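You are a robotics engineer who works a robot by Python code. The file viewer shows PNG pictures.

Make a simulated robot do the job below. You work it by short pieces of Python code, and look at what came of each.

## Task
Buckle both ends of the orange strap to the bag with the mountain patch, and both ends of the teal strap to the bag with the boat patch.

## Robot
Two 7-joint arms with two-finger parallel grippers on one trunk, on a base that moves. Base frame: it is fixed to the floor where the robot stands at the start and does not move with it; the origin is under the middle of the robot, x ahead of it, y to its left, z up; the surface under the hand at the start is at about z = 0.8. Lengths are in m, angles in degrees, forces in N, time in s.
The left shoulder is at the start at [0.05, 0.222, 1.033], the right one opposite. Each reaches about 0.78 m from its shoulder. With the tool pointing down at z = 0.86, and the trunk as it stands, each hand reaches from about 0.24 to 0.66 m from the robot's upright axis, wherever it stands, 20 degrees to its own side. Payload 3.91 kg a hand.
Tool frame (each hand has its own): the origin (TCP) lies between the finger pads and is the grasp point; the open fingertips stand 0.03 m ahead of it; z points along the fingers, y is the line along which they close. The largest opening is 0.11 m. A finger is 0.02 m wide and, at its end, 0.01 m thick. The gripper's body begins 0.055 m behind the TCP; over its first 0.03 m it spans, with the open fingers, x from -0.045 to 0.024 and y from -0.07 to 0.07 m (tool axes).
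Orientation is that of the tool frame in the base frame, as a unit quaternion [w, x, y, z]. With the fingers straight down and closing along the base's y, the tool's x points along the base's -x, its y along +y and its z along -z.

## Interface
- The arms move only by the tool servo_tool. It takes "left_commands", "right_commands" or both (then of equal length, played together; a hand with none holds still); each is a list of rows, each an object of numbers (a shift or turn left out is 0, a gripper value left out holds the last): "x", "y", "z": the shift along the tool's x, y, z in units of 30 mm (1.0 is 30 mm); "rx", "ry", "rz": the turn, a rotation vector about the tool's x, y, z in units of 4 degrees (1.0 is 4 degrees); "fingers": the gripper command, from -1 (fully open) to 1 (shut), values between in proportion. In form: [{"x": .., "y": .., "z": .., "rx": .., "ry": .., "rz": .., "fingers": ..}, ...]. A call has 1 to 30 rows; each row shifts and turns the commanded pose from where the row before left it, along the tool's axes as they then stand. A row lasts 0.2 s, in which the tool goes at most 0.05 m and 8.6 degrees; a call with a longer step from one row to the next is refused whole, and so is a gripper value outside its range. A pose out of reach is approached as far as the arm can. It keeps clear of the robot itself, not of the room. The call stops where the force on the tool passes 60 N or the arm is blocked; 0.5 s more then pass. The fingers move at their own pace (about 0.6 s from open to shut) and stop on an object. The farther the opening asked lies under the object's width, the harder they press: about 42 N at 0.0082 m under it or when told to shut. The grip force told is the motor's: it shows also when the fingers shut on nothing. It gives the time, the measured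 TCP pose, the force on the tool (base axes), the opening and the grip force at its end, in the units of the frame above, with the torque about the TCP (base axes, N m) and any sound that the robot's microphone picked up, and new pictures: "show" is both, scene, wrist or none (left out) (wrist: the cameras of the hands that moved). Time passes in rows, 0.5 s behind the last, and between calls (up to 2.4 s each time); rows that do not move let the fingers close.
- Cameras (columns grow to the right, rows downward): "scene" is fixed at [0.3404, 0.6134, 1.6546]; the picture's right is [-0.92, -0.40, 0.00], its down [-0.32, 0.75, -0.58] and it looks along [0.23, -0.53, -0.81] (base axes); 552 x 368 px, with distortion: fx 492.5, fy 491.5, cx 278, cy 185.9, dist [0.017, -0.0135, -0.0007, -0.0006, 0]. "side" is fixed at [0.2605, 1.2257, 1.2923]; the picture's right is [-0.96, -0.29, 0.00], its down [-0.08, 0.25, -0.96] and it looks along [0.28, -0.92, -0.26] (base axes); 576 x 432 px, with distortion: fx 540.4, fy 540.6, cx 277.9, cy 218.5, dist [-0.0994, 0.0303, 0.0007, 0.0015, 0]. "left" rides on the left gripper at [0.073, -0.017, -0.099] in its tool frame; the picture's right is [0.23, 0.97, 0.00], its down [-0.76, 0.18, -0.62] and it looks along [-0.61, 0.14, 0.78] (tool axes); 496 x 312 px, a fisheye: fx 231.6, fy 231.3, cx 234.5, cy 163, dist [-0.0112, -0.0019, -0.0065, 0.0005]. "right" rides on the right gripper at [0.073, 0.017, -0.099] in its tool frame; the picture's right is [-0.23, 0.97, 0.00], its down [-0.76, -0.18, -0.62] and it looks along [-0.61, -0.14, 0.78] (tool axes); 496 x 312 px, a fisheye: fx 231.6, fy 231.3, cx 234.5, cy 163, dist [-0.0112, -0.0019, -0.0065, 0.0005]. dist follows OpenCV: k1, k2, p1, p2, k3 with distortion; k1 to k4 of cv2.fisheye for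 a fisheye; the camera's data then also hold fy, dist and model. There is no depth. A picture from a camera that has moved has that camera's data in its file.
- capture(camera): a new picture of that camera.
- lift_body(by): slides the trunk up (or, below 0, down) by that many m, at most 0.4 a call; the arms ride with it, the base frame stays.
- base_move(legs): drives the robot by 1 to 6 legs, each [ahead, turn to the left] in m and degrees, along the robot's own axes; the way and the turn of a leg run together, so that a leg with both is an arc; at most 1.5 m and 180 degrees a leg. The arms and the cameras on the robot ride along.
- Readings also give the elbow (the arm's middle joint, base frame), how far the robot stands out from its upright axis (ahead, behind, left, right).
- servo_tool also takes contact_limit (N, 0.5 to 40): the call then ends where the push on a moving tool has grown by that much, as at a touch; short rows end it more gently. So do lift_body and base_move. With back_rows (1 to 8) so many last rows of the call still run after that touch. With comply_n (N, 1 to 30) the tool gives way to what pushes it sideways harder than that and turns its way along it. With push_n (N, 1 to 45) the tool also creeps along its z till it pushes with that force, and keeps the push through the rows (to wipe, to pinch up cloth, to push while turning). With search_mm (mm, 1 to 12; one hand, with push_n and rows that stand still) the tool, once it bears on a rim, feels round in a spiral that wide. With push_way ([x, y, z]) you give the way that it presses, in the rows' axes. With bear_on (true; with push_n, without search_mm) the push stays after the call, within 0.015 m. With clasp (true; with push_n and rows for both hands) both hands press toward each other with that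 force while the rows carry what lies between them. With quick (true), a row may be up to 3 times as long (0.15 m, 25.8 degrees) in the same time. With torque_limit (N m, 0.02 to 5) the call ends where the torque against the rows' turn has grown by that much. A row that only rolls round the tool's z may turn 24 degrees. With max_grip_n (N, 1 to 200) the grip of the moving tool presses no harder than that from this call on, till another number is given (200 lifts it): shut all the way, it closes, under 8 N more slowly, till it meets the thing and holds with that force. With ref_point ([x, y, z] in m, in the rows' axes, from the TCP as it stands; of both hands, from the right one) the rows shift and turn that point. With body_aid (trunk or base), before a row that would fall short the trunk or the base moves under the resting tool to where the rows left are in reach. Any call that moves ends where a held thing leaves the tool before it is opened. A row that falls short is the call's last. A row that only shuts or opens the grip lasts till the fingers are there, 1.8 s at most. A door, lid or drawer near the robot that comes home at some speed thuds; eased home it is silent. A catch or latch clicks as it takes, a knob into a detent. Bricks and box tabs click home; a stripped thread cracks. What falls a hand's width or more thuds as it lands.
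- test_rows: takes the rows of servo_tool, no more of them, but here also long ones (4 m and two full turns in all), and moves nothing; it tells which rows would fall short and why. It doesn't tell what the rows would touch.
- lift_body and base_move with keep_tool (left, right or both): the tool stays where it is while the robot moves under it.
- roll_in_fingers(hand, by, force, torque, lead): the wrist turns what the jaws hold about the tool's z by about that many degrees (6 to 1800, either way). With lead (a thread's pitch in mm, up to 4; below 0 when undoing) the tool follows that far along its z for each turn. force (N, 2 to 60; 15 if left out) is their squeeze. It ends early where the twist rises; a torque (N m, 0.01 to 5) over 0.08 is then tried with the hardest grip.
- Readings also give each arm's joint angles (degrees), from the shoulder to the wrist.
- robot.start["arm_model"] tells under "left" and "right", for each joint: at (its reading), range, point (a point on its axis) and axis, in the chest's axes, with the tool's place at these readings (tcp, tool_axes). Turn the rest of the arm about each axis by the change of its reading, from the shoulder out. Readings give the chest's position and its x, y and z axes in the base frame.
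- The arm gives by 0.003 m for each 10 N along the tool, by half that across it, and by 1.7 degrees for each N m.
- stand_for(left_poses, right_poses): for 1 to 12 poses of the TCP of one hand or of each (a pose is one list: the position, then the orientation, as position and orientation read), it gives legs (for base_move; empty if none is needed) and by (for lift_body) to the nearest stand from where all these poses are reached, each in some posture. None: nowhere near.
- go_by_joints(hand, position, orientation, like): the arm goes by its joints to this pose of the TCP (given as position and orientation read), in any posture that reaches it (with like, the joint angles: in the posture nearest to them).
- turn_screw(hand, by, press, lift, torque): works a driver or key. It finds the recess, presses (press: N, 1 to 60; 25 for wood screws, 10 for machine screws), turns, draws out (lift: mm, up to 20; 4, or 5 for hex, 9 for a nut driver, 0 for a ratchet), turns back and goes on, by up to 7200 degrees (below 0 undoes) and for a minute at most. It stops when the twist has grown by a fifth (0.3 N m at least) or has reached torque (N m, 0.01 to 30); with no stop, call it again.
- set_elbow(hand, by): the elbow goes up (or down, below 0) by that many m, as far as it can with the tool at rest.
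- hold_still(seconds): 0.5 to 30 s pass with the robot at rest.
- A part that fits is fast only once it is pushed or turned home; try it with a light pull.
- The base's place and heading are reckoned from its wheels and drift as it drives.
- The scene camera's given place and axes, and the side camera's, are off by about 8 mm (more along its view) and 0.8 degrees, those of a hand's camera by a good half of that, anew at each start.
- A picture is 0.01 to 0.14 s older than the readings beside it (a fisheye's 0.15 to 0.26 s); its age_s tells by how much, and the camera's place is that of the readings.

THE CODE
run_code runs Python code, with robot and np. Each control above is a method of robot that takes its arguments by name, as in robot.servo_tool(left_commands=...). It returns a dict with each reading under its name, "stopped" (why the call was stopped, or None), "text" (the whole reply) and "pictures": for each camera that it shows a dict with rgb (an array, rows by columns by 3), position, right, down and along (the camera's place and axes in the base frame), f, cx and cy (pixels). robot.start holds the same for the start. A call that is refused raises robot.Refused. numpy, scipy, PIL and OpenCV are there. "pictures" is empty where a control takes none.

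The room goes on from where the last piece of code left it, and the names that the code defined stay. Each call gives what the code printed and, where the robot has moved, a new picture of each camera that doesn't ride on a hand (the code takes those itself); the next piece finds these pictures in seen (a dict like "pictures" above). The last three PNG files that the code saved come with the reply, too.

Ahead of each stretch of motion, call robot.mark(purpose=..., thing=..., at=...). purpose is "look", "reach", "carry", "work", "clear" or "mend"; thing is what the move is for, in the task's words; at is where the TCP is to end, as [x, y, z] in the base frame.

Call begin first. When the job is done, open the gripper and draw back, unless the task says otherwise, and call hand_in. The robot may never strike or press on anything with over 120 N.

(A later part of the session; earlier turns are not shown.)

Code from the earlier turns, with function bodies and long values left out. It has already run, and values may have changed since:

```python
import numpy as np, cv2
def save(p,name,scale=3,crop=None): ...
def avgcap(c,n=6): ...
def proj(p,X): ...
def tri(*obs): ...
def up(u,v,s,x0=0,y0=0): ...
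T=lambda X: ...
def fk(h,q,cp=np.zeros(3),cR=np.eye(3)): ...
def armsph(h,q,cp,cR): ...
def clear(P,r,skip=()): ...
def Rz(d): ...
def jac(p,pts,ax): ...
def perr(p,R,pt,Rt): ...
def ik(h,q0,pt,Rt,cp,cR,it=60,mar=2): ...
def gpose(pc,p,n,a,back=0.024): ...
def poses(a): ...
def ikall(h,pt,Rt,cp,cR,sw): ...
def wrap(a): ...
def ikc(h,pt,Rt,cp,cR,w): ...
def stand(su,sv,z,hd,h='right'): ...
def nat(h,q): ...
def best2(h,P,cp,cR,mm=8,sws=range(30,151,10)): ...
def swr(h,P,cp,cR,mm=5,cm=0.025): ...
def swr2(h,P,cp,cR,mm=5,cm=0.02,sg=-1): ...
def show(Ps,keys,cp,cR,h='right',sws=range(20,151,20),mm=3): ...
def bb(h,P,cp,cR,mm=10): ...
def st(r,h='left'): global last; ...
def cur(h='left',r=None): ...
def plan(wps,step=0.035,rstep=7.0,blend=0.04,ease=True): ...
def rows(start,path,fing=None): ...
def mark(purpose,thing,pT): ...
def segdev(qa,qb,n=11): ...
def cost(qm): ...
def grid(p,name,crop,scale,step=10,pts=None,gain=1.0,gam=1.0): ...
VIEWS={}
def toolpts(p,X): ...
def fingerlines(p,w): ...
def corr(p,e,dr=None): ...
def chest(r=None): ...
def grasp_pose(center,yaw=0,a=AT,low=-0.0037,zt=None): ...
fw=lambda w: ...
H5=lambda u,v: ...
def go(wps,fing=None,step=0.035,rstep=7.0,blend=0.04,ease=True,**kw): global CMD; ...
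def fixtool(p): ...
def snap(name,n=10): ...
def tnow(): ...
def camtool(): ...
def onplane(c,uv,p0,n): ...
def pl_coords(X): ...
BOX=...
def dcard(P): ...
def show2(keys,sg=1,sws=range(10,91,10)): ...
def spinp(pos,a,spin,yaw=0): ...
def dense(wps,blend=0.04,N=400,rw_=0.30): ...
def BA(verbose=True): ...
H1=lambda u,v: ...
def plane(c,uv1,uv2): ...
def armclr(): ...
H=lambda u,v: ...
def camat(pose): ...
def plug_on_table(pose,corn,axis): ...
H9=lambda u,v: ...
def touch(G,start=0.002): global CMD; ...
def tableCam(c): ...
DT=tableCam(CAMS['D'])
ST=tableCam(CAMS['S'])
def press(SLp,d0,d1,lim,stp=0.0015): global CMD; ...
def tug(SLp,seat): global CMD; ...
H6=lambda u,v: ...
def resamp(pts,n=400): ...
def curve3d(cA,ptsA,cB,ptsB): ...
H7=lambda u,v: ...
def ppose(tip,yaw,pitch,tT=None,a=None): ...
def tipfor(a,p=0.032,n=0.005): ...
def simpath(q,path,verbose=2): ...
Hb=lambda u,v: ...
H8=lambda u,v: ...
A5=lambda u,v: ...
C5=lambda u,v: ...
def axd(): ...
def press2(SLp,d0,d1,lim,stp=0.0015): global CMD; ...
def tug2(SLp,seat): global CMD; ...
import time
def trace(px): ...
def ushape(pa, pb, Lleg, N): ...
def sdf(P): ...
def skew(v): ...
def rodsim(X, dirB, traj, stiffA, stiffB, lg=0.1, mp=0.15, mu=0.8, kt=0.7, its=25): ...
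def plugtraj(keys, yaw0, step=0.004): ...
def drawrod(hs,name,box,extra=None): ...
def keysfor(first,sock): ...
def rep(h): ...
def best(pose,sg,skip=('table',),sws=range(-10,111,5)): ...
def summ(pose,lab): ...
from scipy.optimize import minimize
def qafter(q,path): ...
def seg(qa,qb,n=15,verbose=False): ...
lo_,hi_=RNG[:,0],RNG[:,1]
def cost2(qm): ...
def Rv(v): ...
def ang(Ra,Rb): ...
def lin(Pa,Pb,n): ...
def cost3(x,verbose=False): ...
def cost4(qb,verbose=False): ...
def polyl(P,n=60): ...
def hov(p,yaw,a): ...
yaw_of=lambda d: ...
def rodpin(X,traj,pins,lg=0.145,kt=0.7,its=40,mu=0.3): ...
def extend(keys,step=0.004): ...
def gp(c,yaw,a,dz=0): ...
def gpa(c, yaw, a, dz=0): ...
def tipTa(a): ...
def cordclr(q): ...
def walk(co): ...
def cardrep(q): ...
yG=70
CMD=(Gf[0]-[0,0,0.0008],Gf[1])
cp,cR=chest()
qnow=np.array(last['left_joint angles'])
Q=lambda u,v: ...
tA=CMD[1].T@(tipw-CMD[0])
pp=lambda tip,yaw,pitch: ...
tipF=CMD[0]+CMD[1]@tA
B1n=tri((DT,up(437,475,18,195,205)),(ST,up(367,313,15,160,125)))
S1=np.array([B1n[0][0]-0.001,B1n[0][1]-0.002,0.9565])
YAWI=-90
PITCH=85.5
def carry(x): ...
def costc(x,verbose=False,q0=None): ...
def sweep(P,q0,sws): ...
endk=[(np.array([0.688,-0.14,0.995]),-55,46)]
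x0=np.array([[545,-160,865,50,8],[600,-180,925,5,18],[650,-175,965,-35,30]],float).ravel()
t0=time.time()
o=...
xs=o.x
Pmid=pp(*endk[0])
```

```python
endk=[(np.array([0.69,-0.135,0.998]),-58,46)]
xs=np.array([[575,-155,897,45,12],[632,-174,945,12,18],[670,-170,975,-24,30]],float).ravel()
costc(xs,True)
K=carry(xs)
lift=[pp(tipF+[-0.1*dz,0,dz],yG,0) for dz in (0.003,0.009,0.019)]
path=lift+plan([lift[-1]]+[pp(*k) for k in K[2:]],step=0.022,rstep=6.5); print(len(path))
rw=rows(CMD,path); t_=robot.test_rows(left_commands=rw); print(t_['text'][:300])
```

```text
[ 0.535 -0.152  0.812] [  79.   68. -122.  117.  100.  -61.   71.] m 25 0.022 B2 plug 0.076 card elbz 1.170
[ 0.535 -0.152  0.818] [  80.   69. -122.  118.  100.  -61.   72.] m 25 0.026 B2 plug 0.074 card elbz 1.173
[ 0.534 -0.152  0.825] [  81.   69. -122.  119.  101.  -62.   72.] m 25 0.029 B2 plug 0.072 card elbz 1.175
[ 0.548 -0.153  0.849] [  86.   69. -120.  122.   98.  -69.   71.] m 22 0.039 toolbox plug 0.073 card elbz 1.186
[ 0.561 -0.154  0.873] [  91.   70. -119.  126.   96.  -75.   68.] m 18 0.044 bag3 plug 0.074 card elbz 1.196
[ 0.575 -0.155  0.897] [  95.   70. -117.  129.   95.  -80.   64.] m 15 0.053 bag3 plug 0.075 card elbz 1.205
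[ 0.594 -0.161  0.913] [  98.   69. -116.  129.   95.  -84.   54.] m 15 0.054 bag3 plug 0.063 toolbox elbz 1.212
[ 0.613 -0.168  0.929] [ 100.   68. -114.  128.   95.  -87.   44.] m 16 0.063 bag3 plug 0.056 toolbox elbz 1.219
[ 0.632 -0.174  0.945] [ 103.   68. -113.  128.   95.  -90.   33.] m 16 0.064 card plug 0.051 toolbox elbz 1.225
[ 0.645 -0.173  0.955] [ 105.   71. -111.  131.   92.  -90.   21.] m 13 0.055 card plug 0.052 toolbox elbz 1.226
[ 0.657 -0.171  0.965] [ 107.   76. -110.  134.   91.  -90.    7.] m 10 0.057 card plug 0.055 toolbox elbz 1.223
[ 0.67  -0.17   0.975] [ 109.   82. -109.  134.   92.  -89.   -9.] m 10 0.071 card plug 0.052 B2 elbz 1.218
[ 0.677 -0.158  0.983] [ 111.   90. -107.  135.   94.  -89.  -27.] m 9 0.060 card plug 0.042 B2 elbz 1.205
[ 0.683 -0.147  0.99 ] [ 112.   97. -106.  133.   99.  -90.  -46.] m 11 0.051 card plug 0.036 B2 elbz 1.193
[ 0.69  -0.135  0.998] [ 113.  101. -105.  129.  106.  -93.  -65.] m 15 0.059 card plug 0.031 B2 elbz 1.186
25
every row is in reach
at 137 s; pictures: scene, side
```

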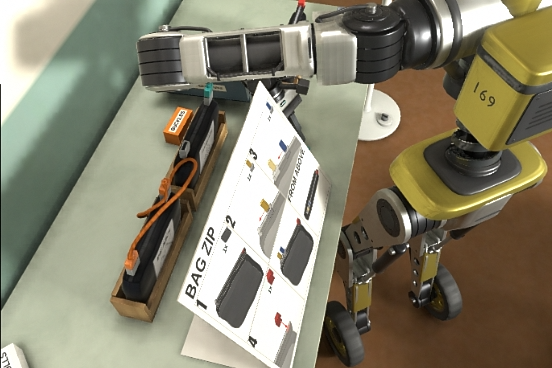

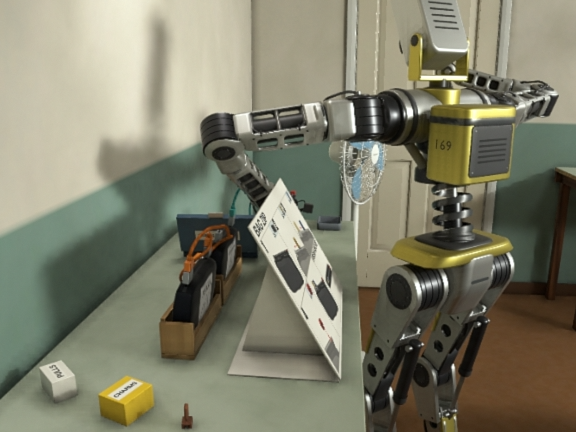

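```python
mark('carry','second end of the teal strap',pp(S1+0.018*axd(),YAWI,PITCH)[0])
r=robot.servo_tool(left_commands=rw); st(r); CMD=path[-1]; armclr()
snap('b1a'); save(VIEWS['b1a'],'a.png',scale=2)
grid(VIEWS['b1a'],'b.png',(190,75,290,165),10,step=10)
Sa=avgcap('side',10); grid(Sa,'c.png',(180,110,330,250),7,step=20)
```

```text
t 142.0 stopped None
 pos(T) [ 0.6805 -0.1418  1.0475] F(T) [-0.2  0.3 -1.1] tq [0.02 0.03 0.  ] w 0.0256 g 41.7
 q [106.8, 100.4, -97.8, 129.1, 106.6, -92.3, -64.9] elbow(T) [0.6629 0.1648 1.1874] chest(T) [ 0.2372 -0.1349  1.1996] base [0.2555, -0.0909, -42.8]
  > left joints allow a turn about the tool's z of: [100.0, -230.0]
  > stops so far: 1
 clearance arm (np.float64(0.06648917018265355), 'card') hand (np.float64(0.05916364272474123), 'card')
left std 4.433315089652285
b1a tool(T) [ 0.6805 -0.1424  1.0477] vs cmd [-0.1  0.9 -0.4  0.   0.4 -0. ]
side std 0.7065698618754351
at 142 s; pictures: scene, side, a.png, b.png, c.png
```

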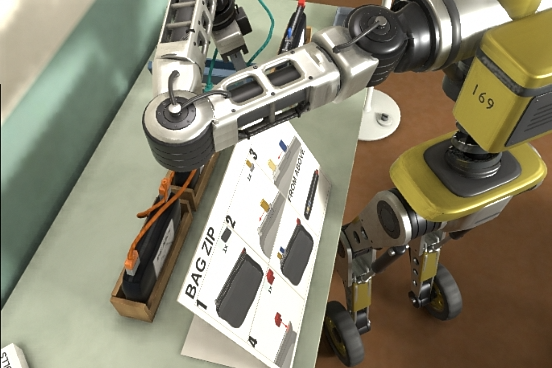

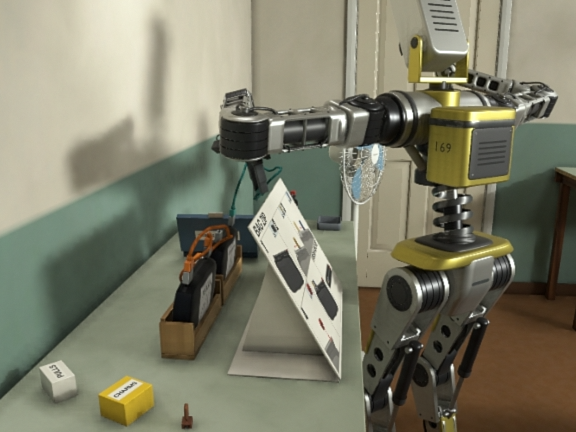

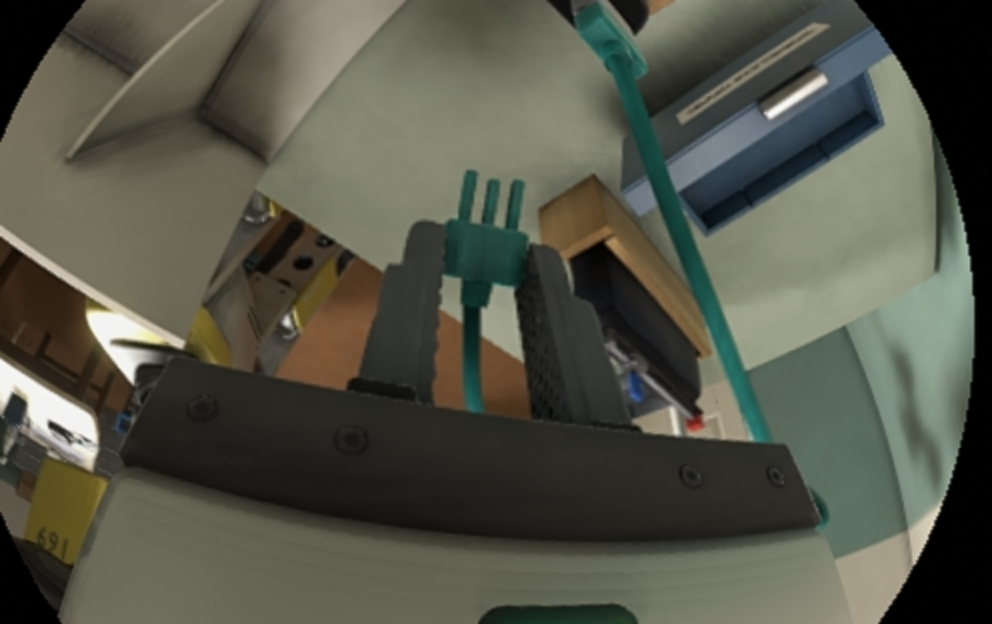

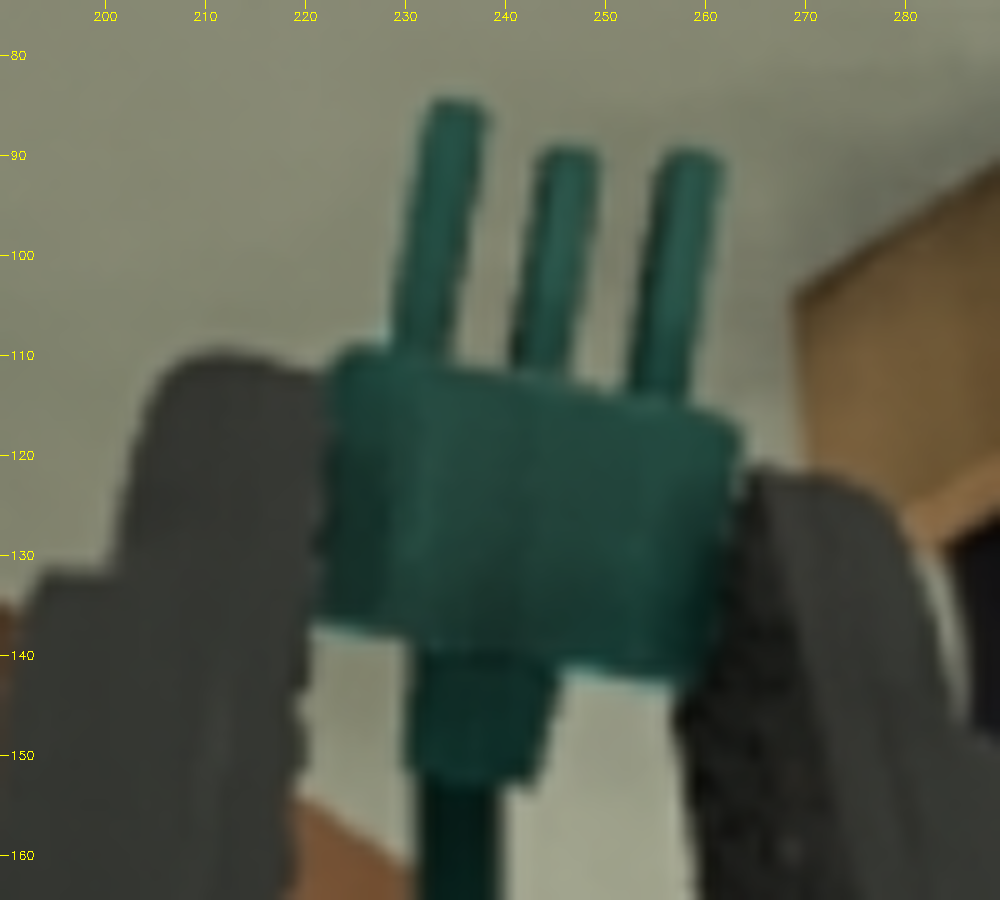

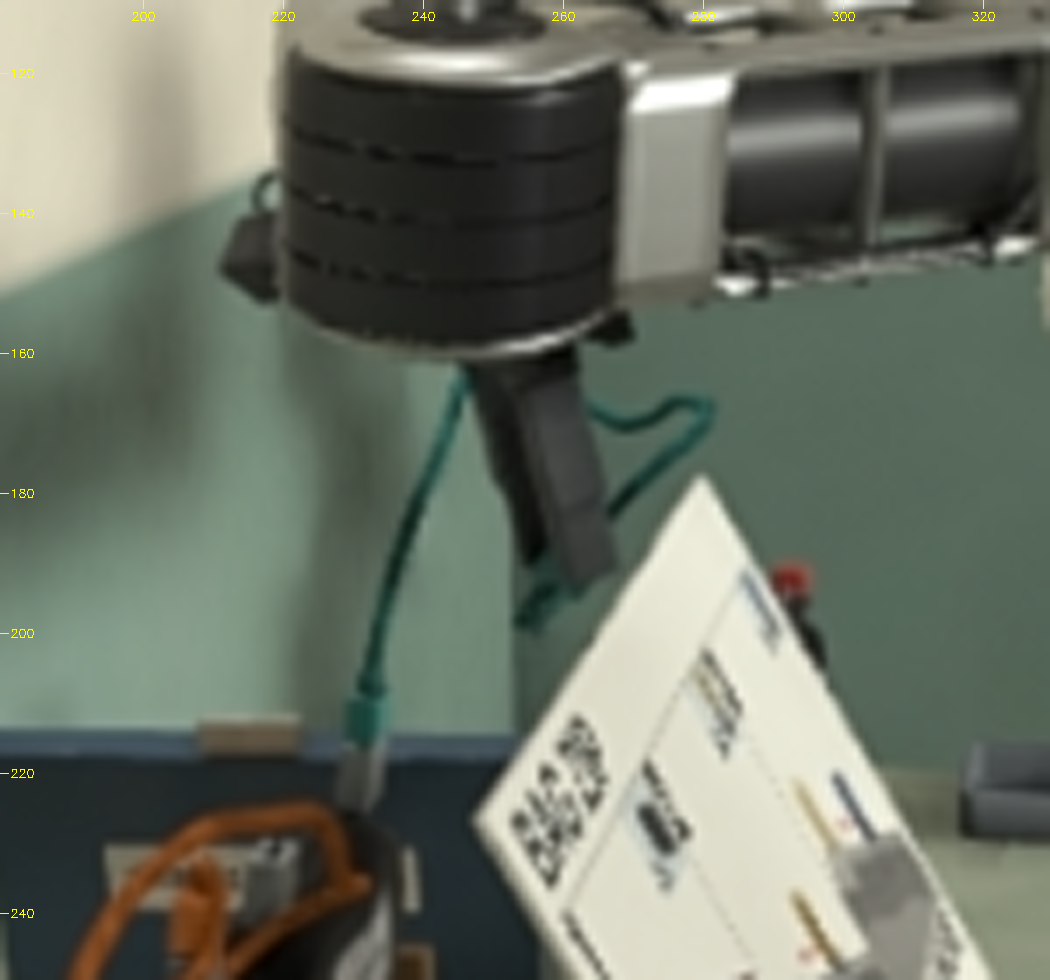

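```python
r=robot.set_elbow(hand='left',by=0.14); st(r); armclr()
cp,cR=chest(); qnow=np.array(last['left_joint angles'])
W2=[pp([0.698,-0.06,0.995],-78,60),pp([0.728,-0.002,0.985],-88,77),pp(S1-0.016*axd(),-90,85.5)]
path=plan([CMD]+W2,step=0.02,rstep=5); out=simpath(qnow,path,2)
t_=robot.test_rows(left_commands=rows(CMD,path+[pp(S1+0.025*axd(),-90,85.5)])); print(t_['text'][:300])
```

```text
t 145.0 stopped None
 pos(T) [ 0.6798 -0.1416  1.0485] F(T) [ 0.4 -0.5  0.5] tq [ 0.01 -0.01 -0.01] w 0.0256 g 42.2
 q [21.5, 116.5, -29.9, 128.8, 121.8, -66.3, -76.7] elbow(T) [0.6459 0.1442 1.3218] chest(T) [ 0.2377 -0.1359  1.1999] base [0.2555, -0.091, -42.8]
  > stops so far: 1
 clearance arm (np.float64(0.15161962700621706), 'card') hand (np.float64(0.05946495840276579), 'card')
0 [ 0.682 -0.134  1.047] [ 24. 117. -33. 128. 124. -67. -82.] err 0.0000 hand 0.061 card arm 0.153 card cord 0.079 elb [0.638 0.15  1.322]
2 [ 0.689 -0.102  1.046] [  30.  119.  -43.  123.  129.  -72. -100.] err 0.0000 hand 0.072 card arm 0.158 card cord 0.081 elb [0.626 0.162 1.321]
4 [ 0.698 -0.07   1.045] [  32.  119.  -49.  117.  133.  -79. -115.] err 0.0000 hand 0.084 card arm 0.157 card cord 0.090 elb [0.623 0.168 1.316]
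6 [ 0.715 -0.04   1.041] [  32.  116.  -53.  108.  135.  -88. -128.] err 0.0000 hand 0.096 B2 arm 0.148 wall cord 0.102 elb [0.633 0.166 1.303]
8 [ 0.736 -0.013  1.034] [  30.  110.  -54.   95.  136.  -99. -138.] err 0.0000 hand 0.079 orange arm 0.107 wall cord 0.120 elb [0.653 0.157 1.28 ]
10 [0.76  0.008 1.022] [  27.  101.  -52.   81.  133. -112. -146.] err 0.0000 hand 0.070 orange arm 0.064 wall cord 0.134 elb [0.676 0.143 1.241]
11 [0.766 0.012 1.018] [  16.   99.  -43.   77.  134. -114. -148.] err 0.0000 hand 0.059 wall arm 0.053 wall cord 0.136 elb [0.683 0.134 1.238]
every row is in reach
at 145 s; pictures: scene, side
```

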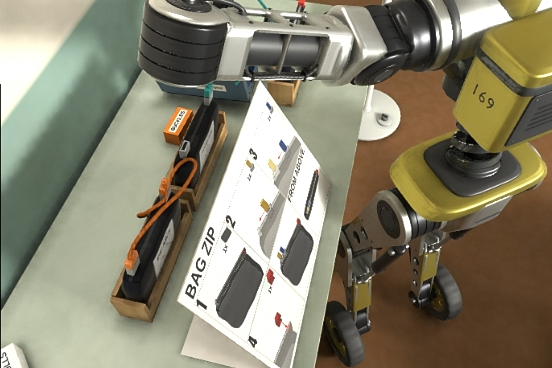

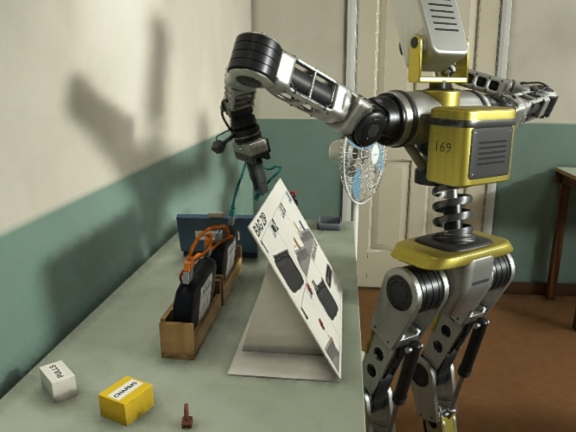

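```python
r=go(W2,step=0.02,rstep=5); armclr()
snap('b1b'); save(VIEWS['b1b'],'a.png',scale=2)
grid(VIEWS['b1b'],'b.png',(195,40,295,125),10,step=10)
Sa=avgcap('side',10); grid(Sa,'c.png',(195,195,250,250),16,step=5)
```

```text
t 147.8 stopped None
 pos(T) [0.7679 0.0115 1.0188] F(T) [-0.2 -1.4 -0.7] tq [ 0.03 -0.04  0.  ] w 0.0256 g 41.7
 q [27.6, 96.7, -51.5, 76.0, 130.7, -115.4, -147.0] elbow(T) [0.6847 0.1371 1.2287] chest(T) [ 0.2373 -0.1358  1.2084] base [0.2555, -0.0909, -42.8]
  > left joints allow a turn about the tool's z of: [20.0, -340.0]
  > stops so far: 1
 err mm/deg [-1.7  0.1 -0.9  0.1  0.1  0.3]
 clearance arm (np.float64(0.05251946351694052), 'wall') hand (np.float64(0.05849191241582822), 'wall')
left std 3.4486484993996926
b1b tool(T) [0.766  0.0105 1.0191] vs cmd [ 0.2  1.1 -1.2  0.1  0.3  0.2]
side std 0.7068784751601949
at 148 s; pictures: scene, side, a.png, b.png, c.png
```

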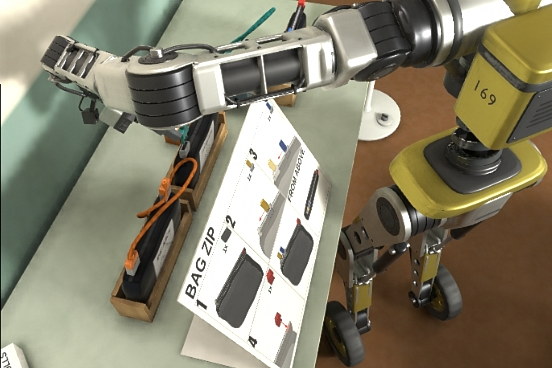

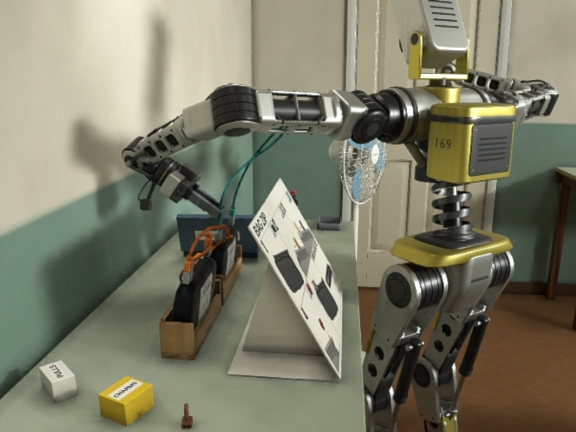

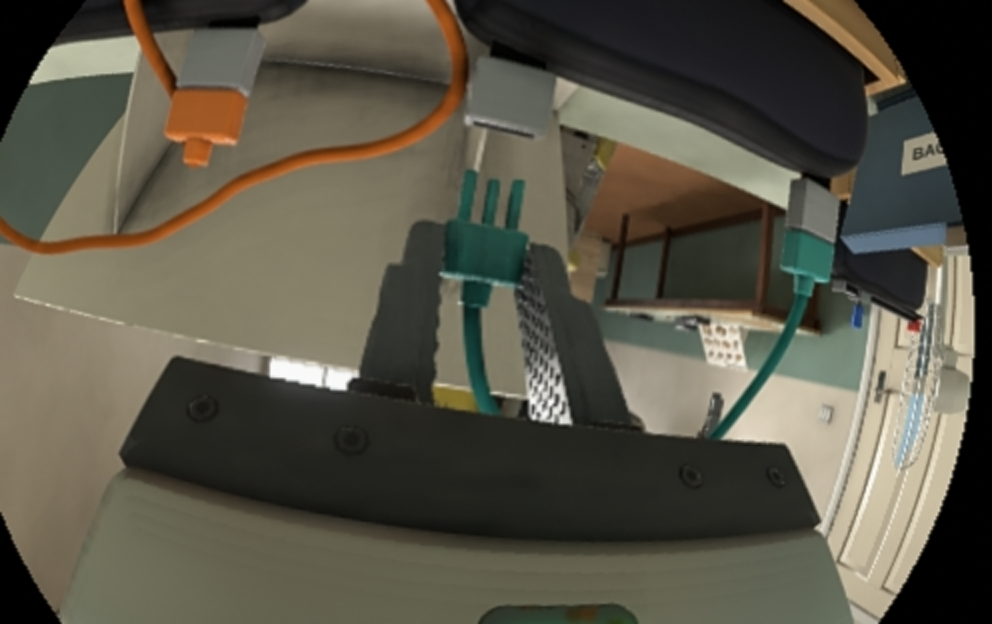

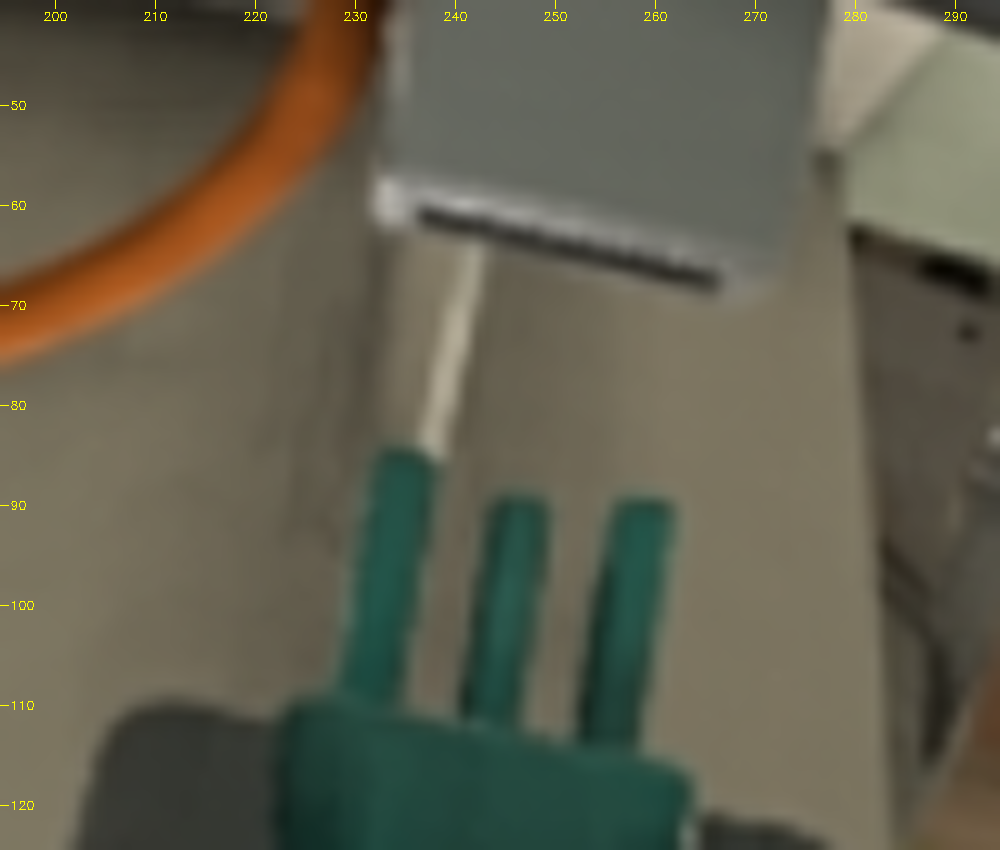

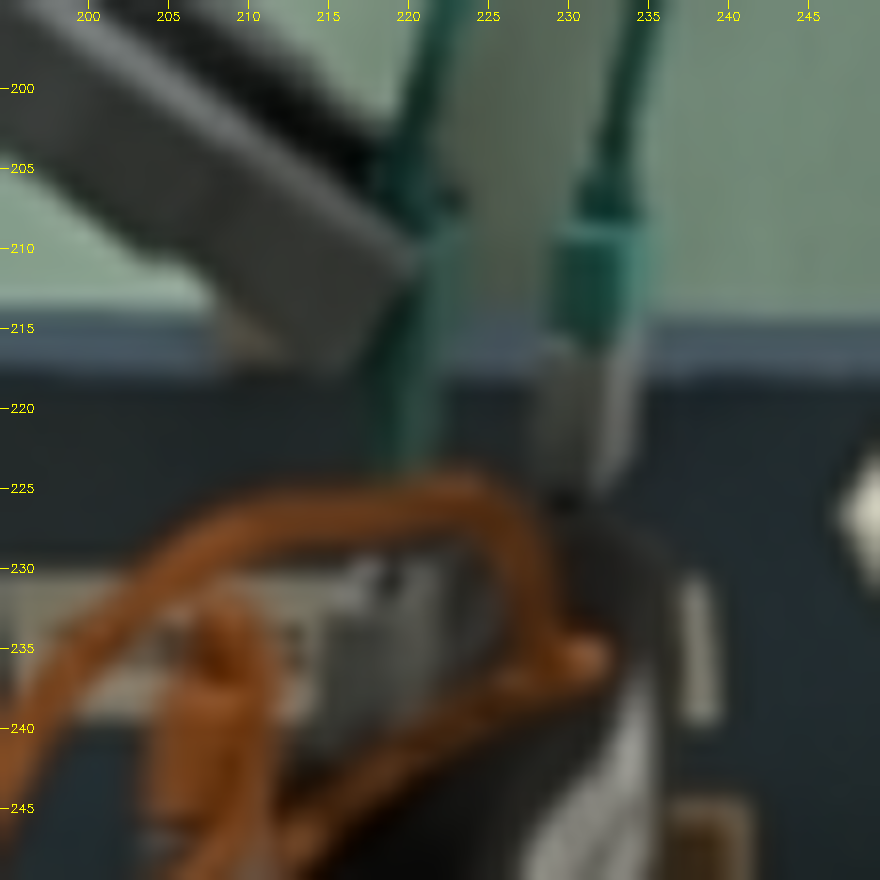

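```python
r=robot.set_elbow(hand='left',by=0.055); st(r); armclr()
snap('b1c',20)
grid(VIEWS['b1c'],'a.png',(195,40,295,125),10,step=10)
Sa=avgcap('side',20); grid(Sa,'b.png',(200,200,240,240),22,step=5,gam=0.7)
Da=avgcap('scene',10); grid(Da,'c.png',(155,105,215,165),15,step=5)
```

```text
t 149.6 stopped None
 pos(T) [0.7677 0.012  1.0188] F(T) [0.5 0.8 0. ] tq [ 0.02 -0.02  0.03] w 0.0256 g 41.6
 q [-14.4, 108.3, -28.7, 76.2, 144.8, -105.6, -158.4] elbow(T) [0.6949 0.1016 1.2858] chest(T) [ 0.2372 -0.1345  1.2069] base [0.2555, -0.0909, -42.8]
  > stops so far: 1
 clearance arm (np.float64(0.05306785110961525), 'wall') hand (np.float64(0.059042120931185584), 'wall')
left std 3.0549310081179657
b1c tool(T) [0.7665 0.0103 1.0177] vs cmd [-0.3  1.3  0.2  0.2  0.5  0.2]
side std 0.7371013541790952
scene std 0.7237292561103206
at 150 s; pictures: scene, side, a.png, b.png, c.png
```

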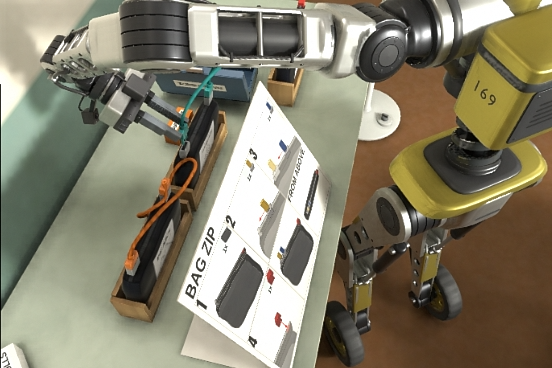

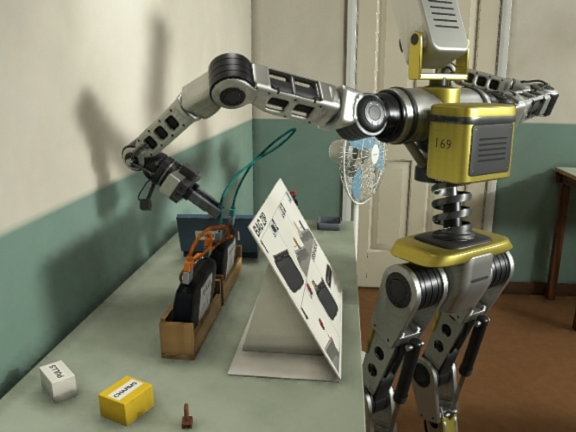

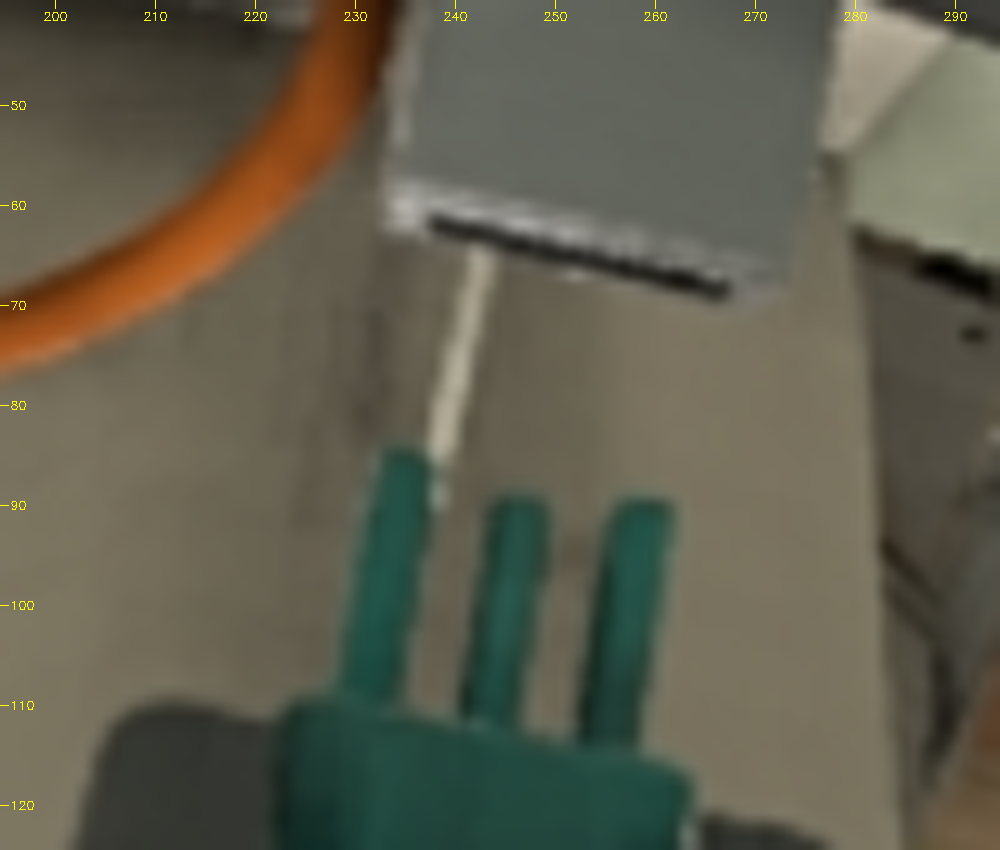

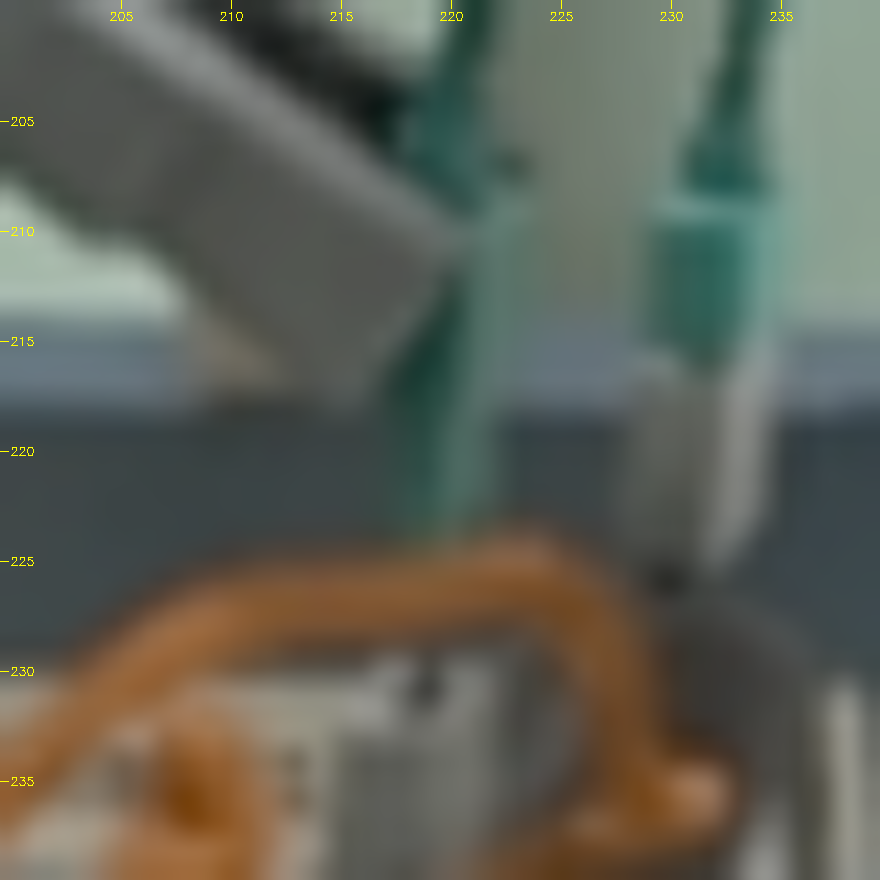

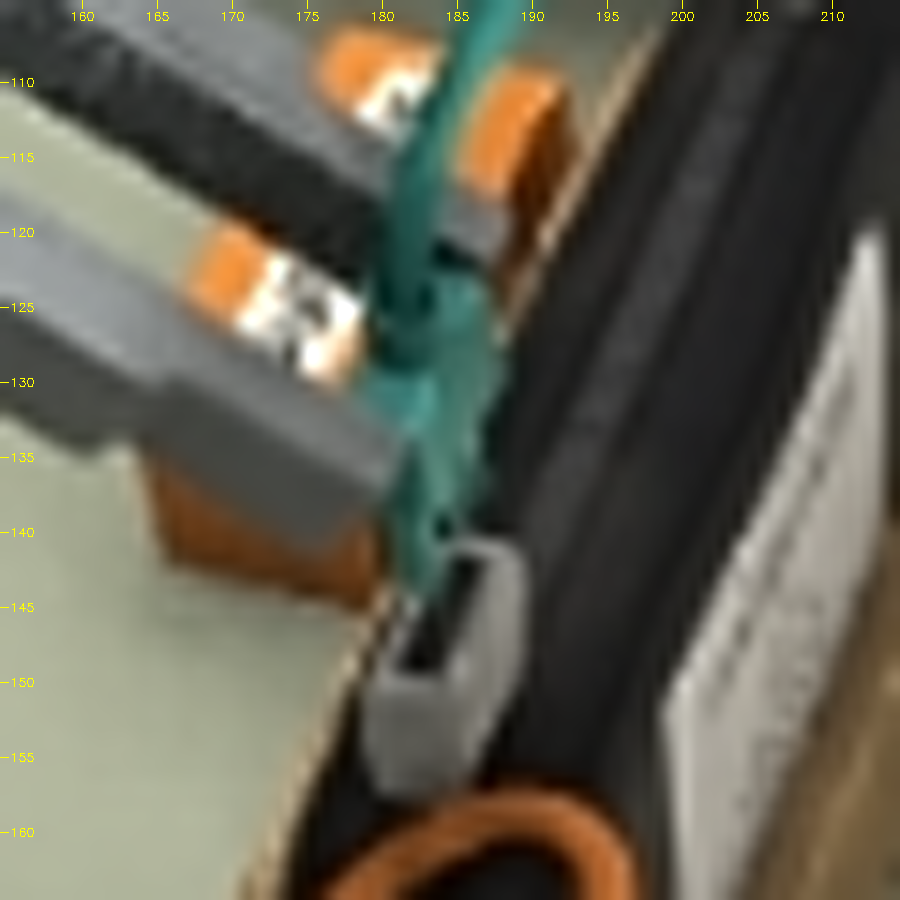

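```python
cam=camat(CMD); Q=lambda u,v: up(u,v,10,195,40); tip=CMD[0]+CMD[1]@tA
print('tip',tip,proj(cam,tip),Q((408+643)/2,(448+498)/2))
for u in (0.743,0.745,0.747): print(u,onplane(cam,Q(580,257),np.array([u,0,0]),np.array([1.,0,0])),onplane(cam,Q(428,222),np.array([u,0,0]),np.array([1.,0,0])),onplane(cam,Q(732,292),np.array([u,0,0]),np.array([1.,0,0])))
print('side tip',proj(DT,tip),'mid prong',proj(DT,tip-0.008*axd()),'seen',up(445,490,22,200,200),'slot',proj(DT,S1),'seen',up(425,688,22,200,200))
print('scene near tip',proj(ST,tip+[0,0.008,0]),'seen',up(425,598,15,155,105),'slot',proj(ST,S1),'seen',up(442,612,15,155,105))
im=Sa['rgb'].astype(float)
for y in list(range(217,225))+[229,230,231,232]: print(y,np.round(im[y,214:225,1]-im[y,214:225,0]).astype(int),np.round(im[y,214:225,1]).astype(int))
```

```text
tip [0.7438 0.012  0.9725] [[248.4887  87.0568]] (247.1, 86.85)
0.743 [0.743  0.0119 0.9563] [0.743  0.0223 0.9563] [0.743  0.0014 0.9561]
0.745 [0.745  0.0122 0.9571] [0.745  0.0224 0.9572] [0.745  0.0018 0.9569]
0.747 [0.747  0.0125 0.958 ] [0.747  0.0225 0.958 ] [0.747  0.0022 0.9577]
side tip [[219.6331 223.6164]] mid prong [[219.7958 220.169 ]] seen (219.75, 221.79545454545456) slot [[219.3109 230.4731]] seen (218.8409090909091, 230.79545454545456)
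scene near tip [[182.8627 142.3175]] seen (182.86666666666667, 144.4) slot [[185.0248 144.546 ]] seen (184.0, 145.33333333333334)
217 [ 3  4  7 12 19 25 27 25 20 16 14] [52 57 55 40 32 39 52 73 79 77 79]
218 [ 5  6  8 13 20 25 26 23 18 13 11] [43 49 46 39 37 43 57 73 68 60 60]
219 [ 6  6  8 13 19 25 26 23 16 12  9] [38 39 39 40 40 46 64 69 54 41 39]
220 [ 6  7  8 13 20 25 26 23 16 11  9] [38 38 39 41 43 49 67 69 54 40 38]
221 [ 7  8  9 13 20 25 26 23 16 11  8] [40 40 41 42 45 50 68 69 55 41 39]
222 [ 7  7  9 13 20 25 26 21 13  8  5] [40 40 41 43 48 54 68 65 53 40 38]
223 [ 5  5  7 11 16 20 17 11  3 -2 -3] [39 39 40 42 48 54 63 54 48 40 39]
224 [ -2  -3  -3   0   3   4  -1  -8 -16 -20 -18] [38 38 38 40 47 54 61 54 55 52 51]
229 [-16 -15 -14 -14 -12  -9  -8  -5  -4  -6 -12] [39 38 40 50 49 40 45 47 46 46 41]
230 [-5 -4 -3 -2 -3 -1  0  0  0 -2 -6] [57 57 64 86 74 45 70 77 61 44 37]
231 [-2 -1 -1  0  0  0  0  1 -1  0 -3] [102 103 106  98  64  41  76  89  65  43  39]
232 [-3 -2 -1  0  0  0 -1  0  0 -1 -2] [114 112 117 105  73  67  88  82  61  41  43]
at 150 s; pictures: none, as the robot has not moved
```

```python
SL=np.array([0.7453,0.0113,0.957])
r=go([pp(SL-0.003*axd(),YAWI,PITCH)],step=0.005,rstep=1.5)
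snap('b1d',20)
grid(VIEWS['b1d'],'a.png',(195,40,295,125),10,step=10)
Sa=avgcap('side',20); grid(Sa,'b.png',(200,200,240,240),22,step=5,gam=0.7)
Da=avgcap('scene',10); grid(Da,'c.png',(165,120,205,160),22,step=5)
im=Sa['rgb'].astype(float)
for y in list(range(219,225))+[228,229,230,231,232]: print(y,np.round(im[y,214:225,1]-im[y,214:225,0]).astype(int),np.round(im[y,214:225,1]).astype(int))
```

```text
t 150.7 stopped None
 pos(T) [0.7677 0.0112 1.0068] F(T) [-0.3 -0.5 -0.4] tq [0.02 0.04 0.01] w 0.0256 g 41.8
 q [-15.8, 106.0, -26.5, 75.3, 143.0, -105.4, -157.7] elbow(T) [0.6987 0.1026 1.2753] chest(T) [ 0.2373 -0.1345  1.2069] base [0.2555, -0.0909, -42.8]
  > left joints allow a turn about the tool's z of: [20.0, -340.0]
  > stops so far: 1
 err mm/deg [-0.2 -0.3 -1.4  0.1  0.3  0.2]
left std 3.106502587757734
b1d tool(T) [0.7671 0.011  1.0072] vs cmd [ 0.3 -0.1 -1.8  0.1  0.3  0.2]
side std 0.7370206467516228
scene std 0.7231924293691399
219 [ 3  2  2  4  7 12 20 25 26 20 15] [50 49 50 53 54 47 43 69 80 70 48]
220 [ 3  3  3  5 10 16 23 26 25 20 13] [49 50 51 52 39 33 41 70 80 69 46]
221 [ 3  3  5  8 14 20 25 27 23 17 11] [47 50 52 43 30 30 46 72 77 65 45]
222 [ 3  4  6 10 17 21 24 23 17 11  7] [44 51 56 41 31 36 51 70 65 49 40]
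223 [ 3  3  5  8 12 16 16 14  6  0 -2] [41 49 55 40 32 38 52 66 53 42 40]
224 [ -4  -4  -3  -2   0   0  -1  -5 -12 -17 -16] [38 40 42 39 33 38 58 70 60 53 51]
228 [-34 -33 -32 -27 -20 -13  -8  -7  -9 -14 -21] [52 51 51 51 53 55 56 51 40 36 41]
229 [-17 -15 -13  -8   1   8  10   8   2  -3 -11] [40 41 42 49 52 55 58 55 46 45 41]
230 [-5 -4 -1  3 11 16 14 10  4  0 -6] [59 59 59 70 57 54 68 75 58 44 37]
231 [-3 -1  1  4  9 12  9  5  1  0 -3] [104 102  91  79  55  51  74  79  61  42  39]
232 [-4 -3  0  1  4  5  3  1  0  0 -1] [116 106  93  80  63  63  81  79  60  41  43]
at 151 s; pictures: scene, side, a.png, b.png, c.png
```

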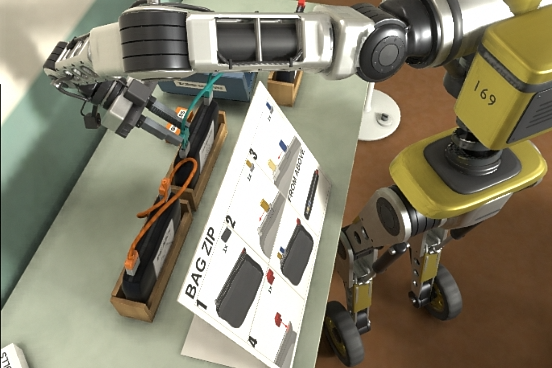

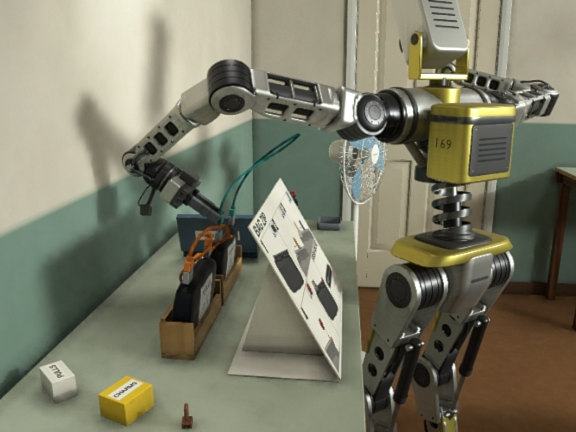

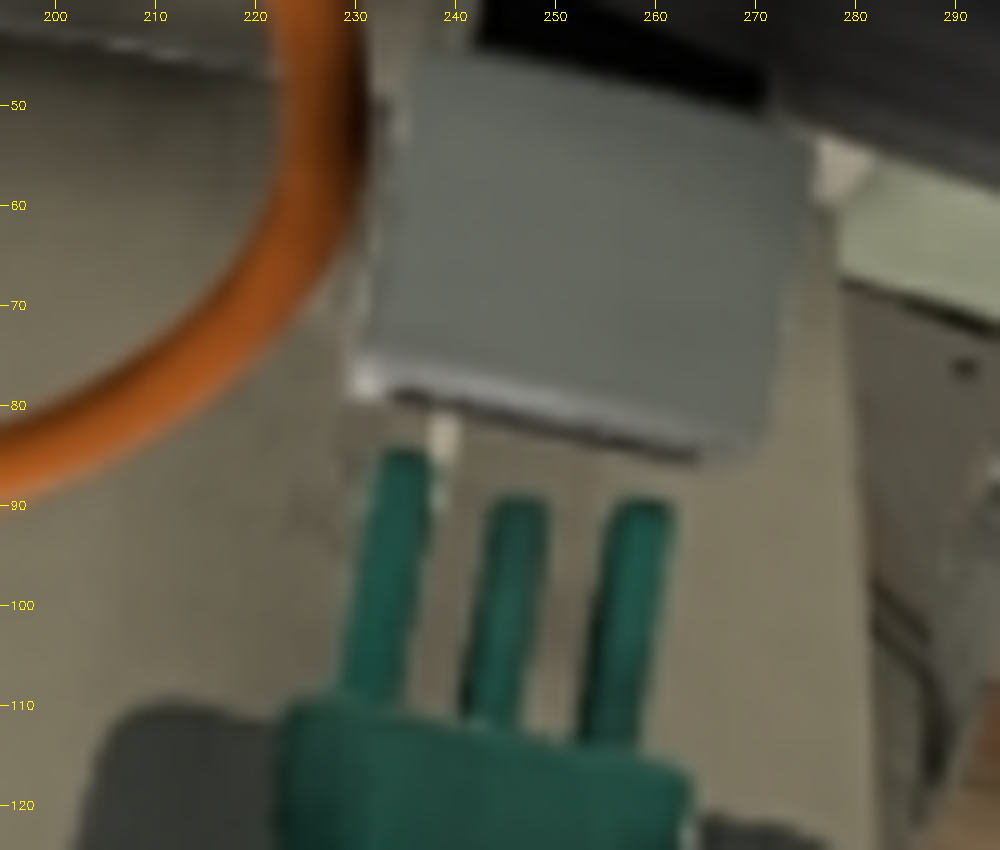

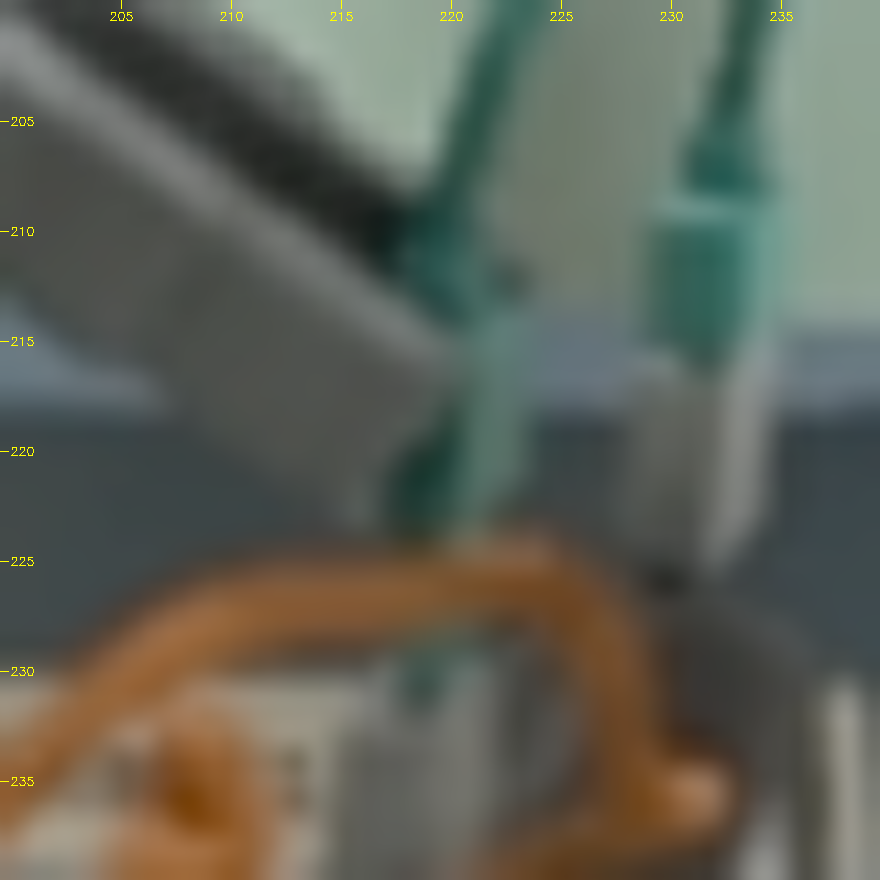

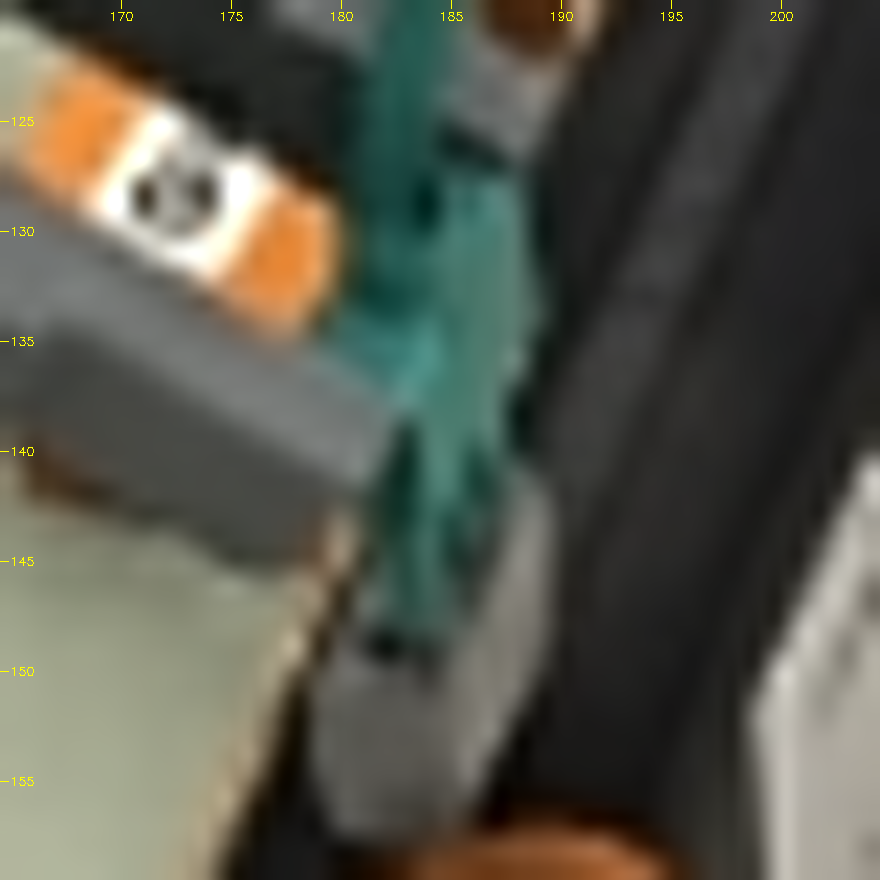

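```python
SL=np.array([0.7465,0.0107,0.957])
def press3(SLp,d0,d1,lim,stp=0.0015,pre=[]):
    global CMD
    n=max(1,int(np.ceil((d1-d0)/stp)))
    path=pre+[pp(SLp+d*axd(),YAWI,PITCH) for d in np.linspace(d0,d1,n+1)[1:]]
    r=robot.servo_tool(left_commands=rows(CMD,path),contact_limit=lim); st(r)
    p=T(np.array(r['left_position'])); dep=(p-pp(SLp,YAWI,PITCH)[0])@axd(); print(' depth mm',dep*1000)
    CMD=pp(SLp+dep*axd(),YAWI,PITCH) if r['stopped'] else path[-1]
    return r
mark('work','second end of the teal strap',pp(SL+0.018*axd(),YAWI,PITCH)[0])
r=press3(SL,-0.0025,0.021,8,pre=[pp(SL-0.0028*axd(),YAWI,PITCH),pp(SL-0.0025*axd(),YAWI,PITCH)])
snap('b1e')
grid(VIEWS['b1e'],'a.png',(195,60,295,145),10,step=10)
Sa=avgcap('side',10); grid(Sa,'b.png',(200,205,240,245),22,step=5,gam=0.7)
```

```text
t 153.5 stopped stopped in row 11 (left hand): the force on the tool changed by as much as was asked; the commanded pose now lies on the row's line, as far along as the tool got
 pos(T) [0.7696 0.0109 0.9975] F(T) [-0.1  0.4 -1.5] tq [ 0.01 -0.06  0.01] w 0.0256 g 42.0
 q [-18.4, 103.2, -22.0, 73.6, 140.3, -106.4, -156.6] elbow(T) [0.6983 0.1059 1.2585] chest(T) [ 0.2373 -0.1345  1.2068] base [0.2555, -0.091, -42.8]
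  > left joints allow a turn about the tool's z of: [20.0, -340.0]
  > stops so far: 1
  > stopped in row 11 (left hand): the force on the tool changed by as much as was asked; the commanded pose now lies on the row's line, as far along as the tool got
 depth mm 4.98843244240859
left std 3.1637777863370364
b1e tool(T) [0.7695 0.0104 0.9971] vs cmd [-0.2 -0.1  0.4 -0.1  0.3  0.4]
side std 0.70689038445285
at 154 s; pictures: scene, side, a.png, b.png
```

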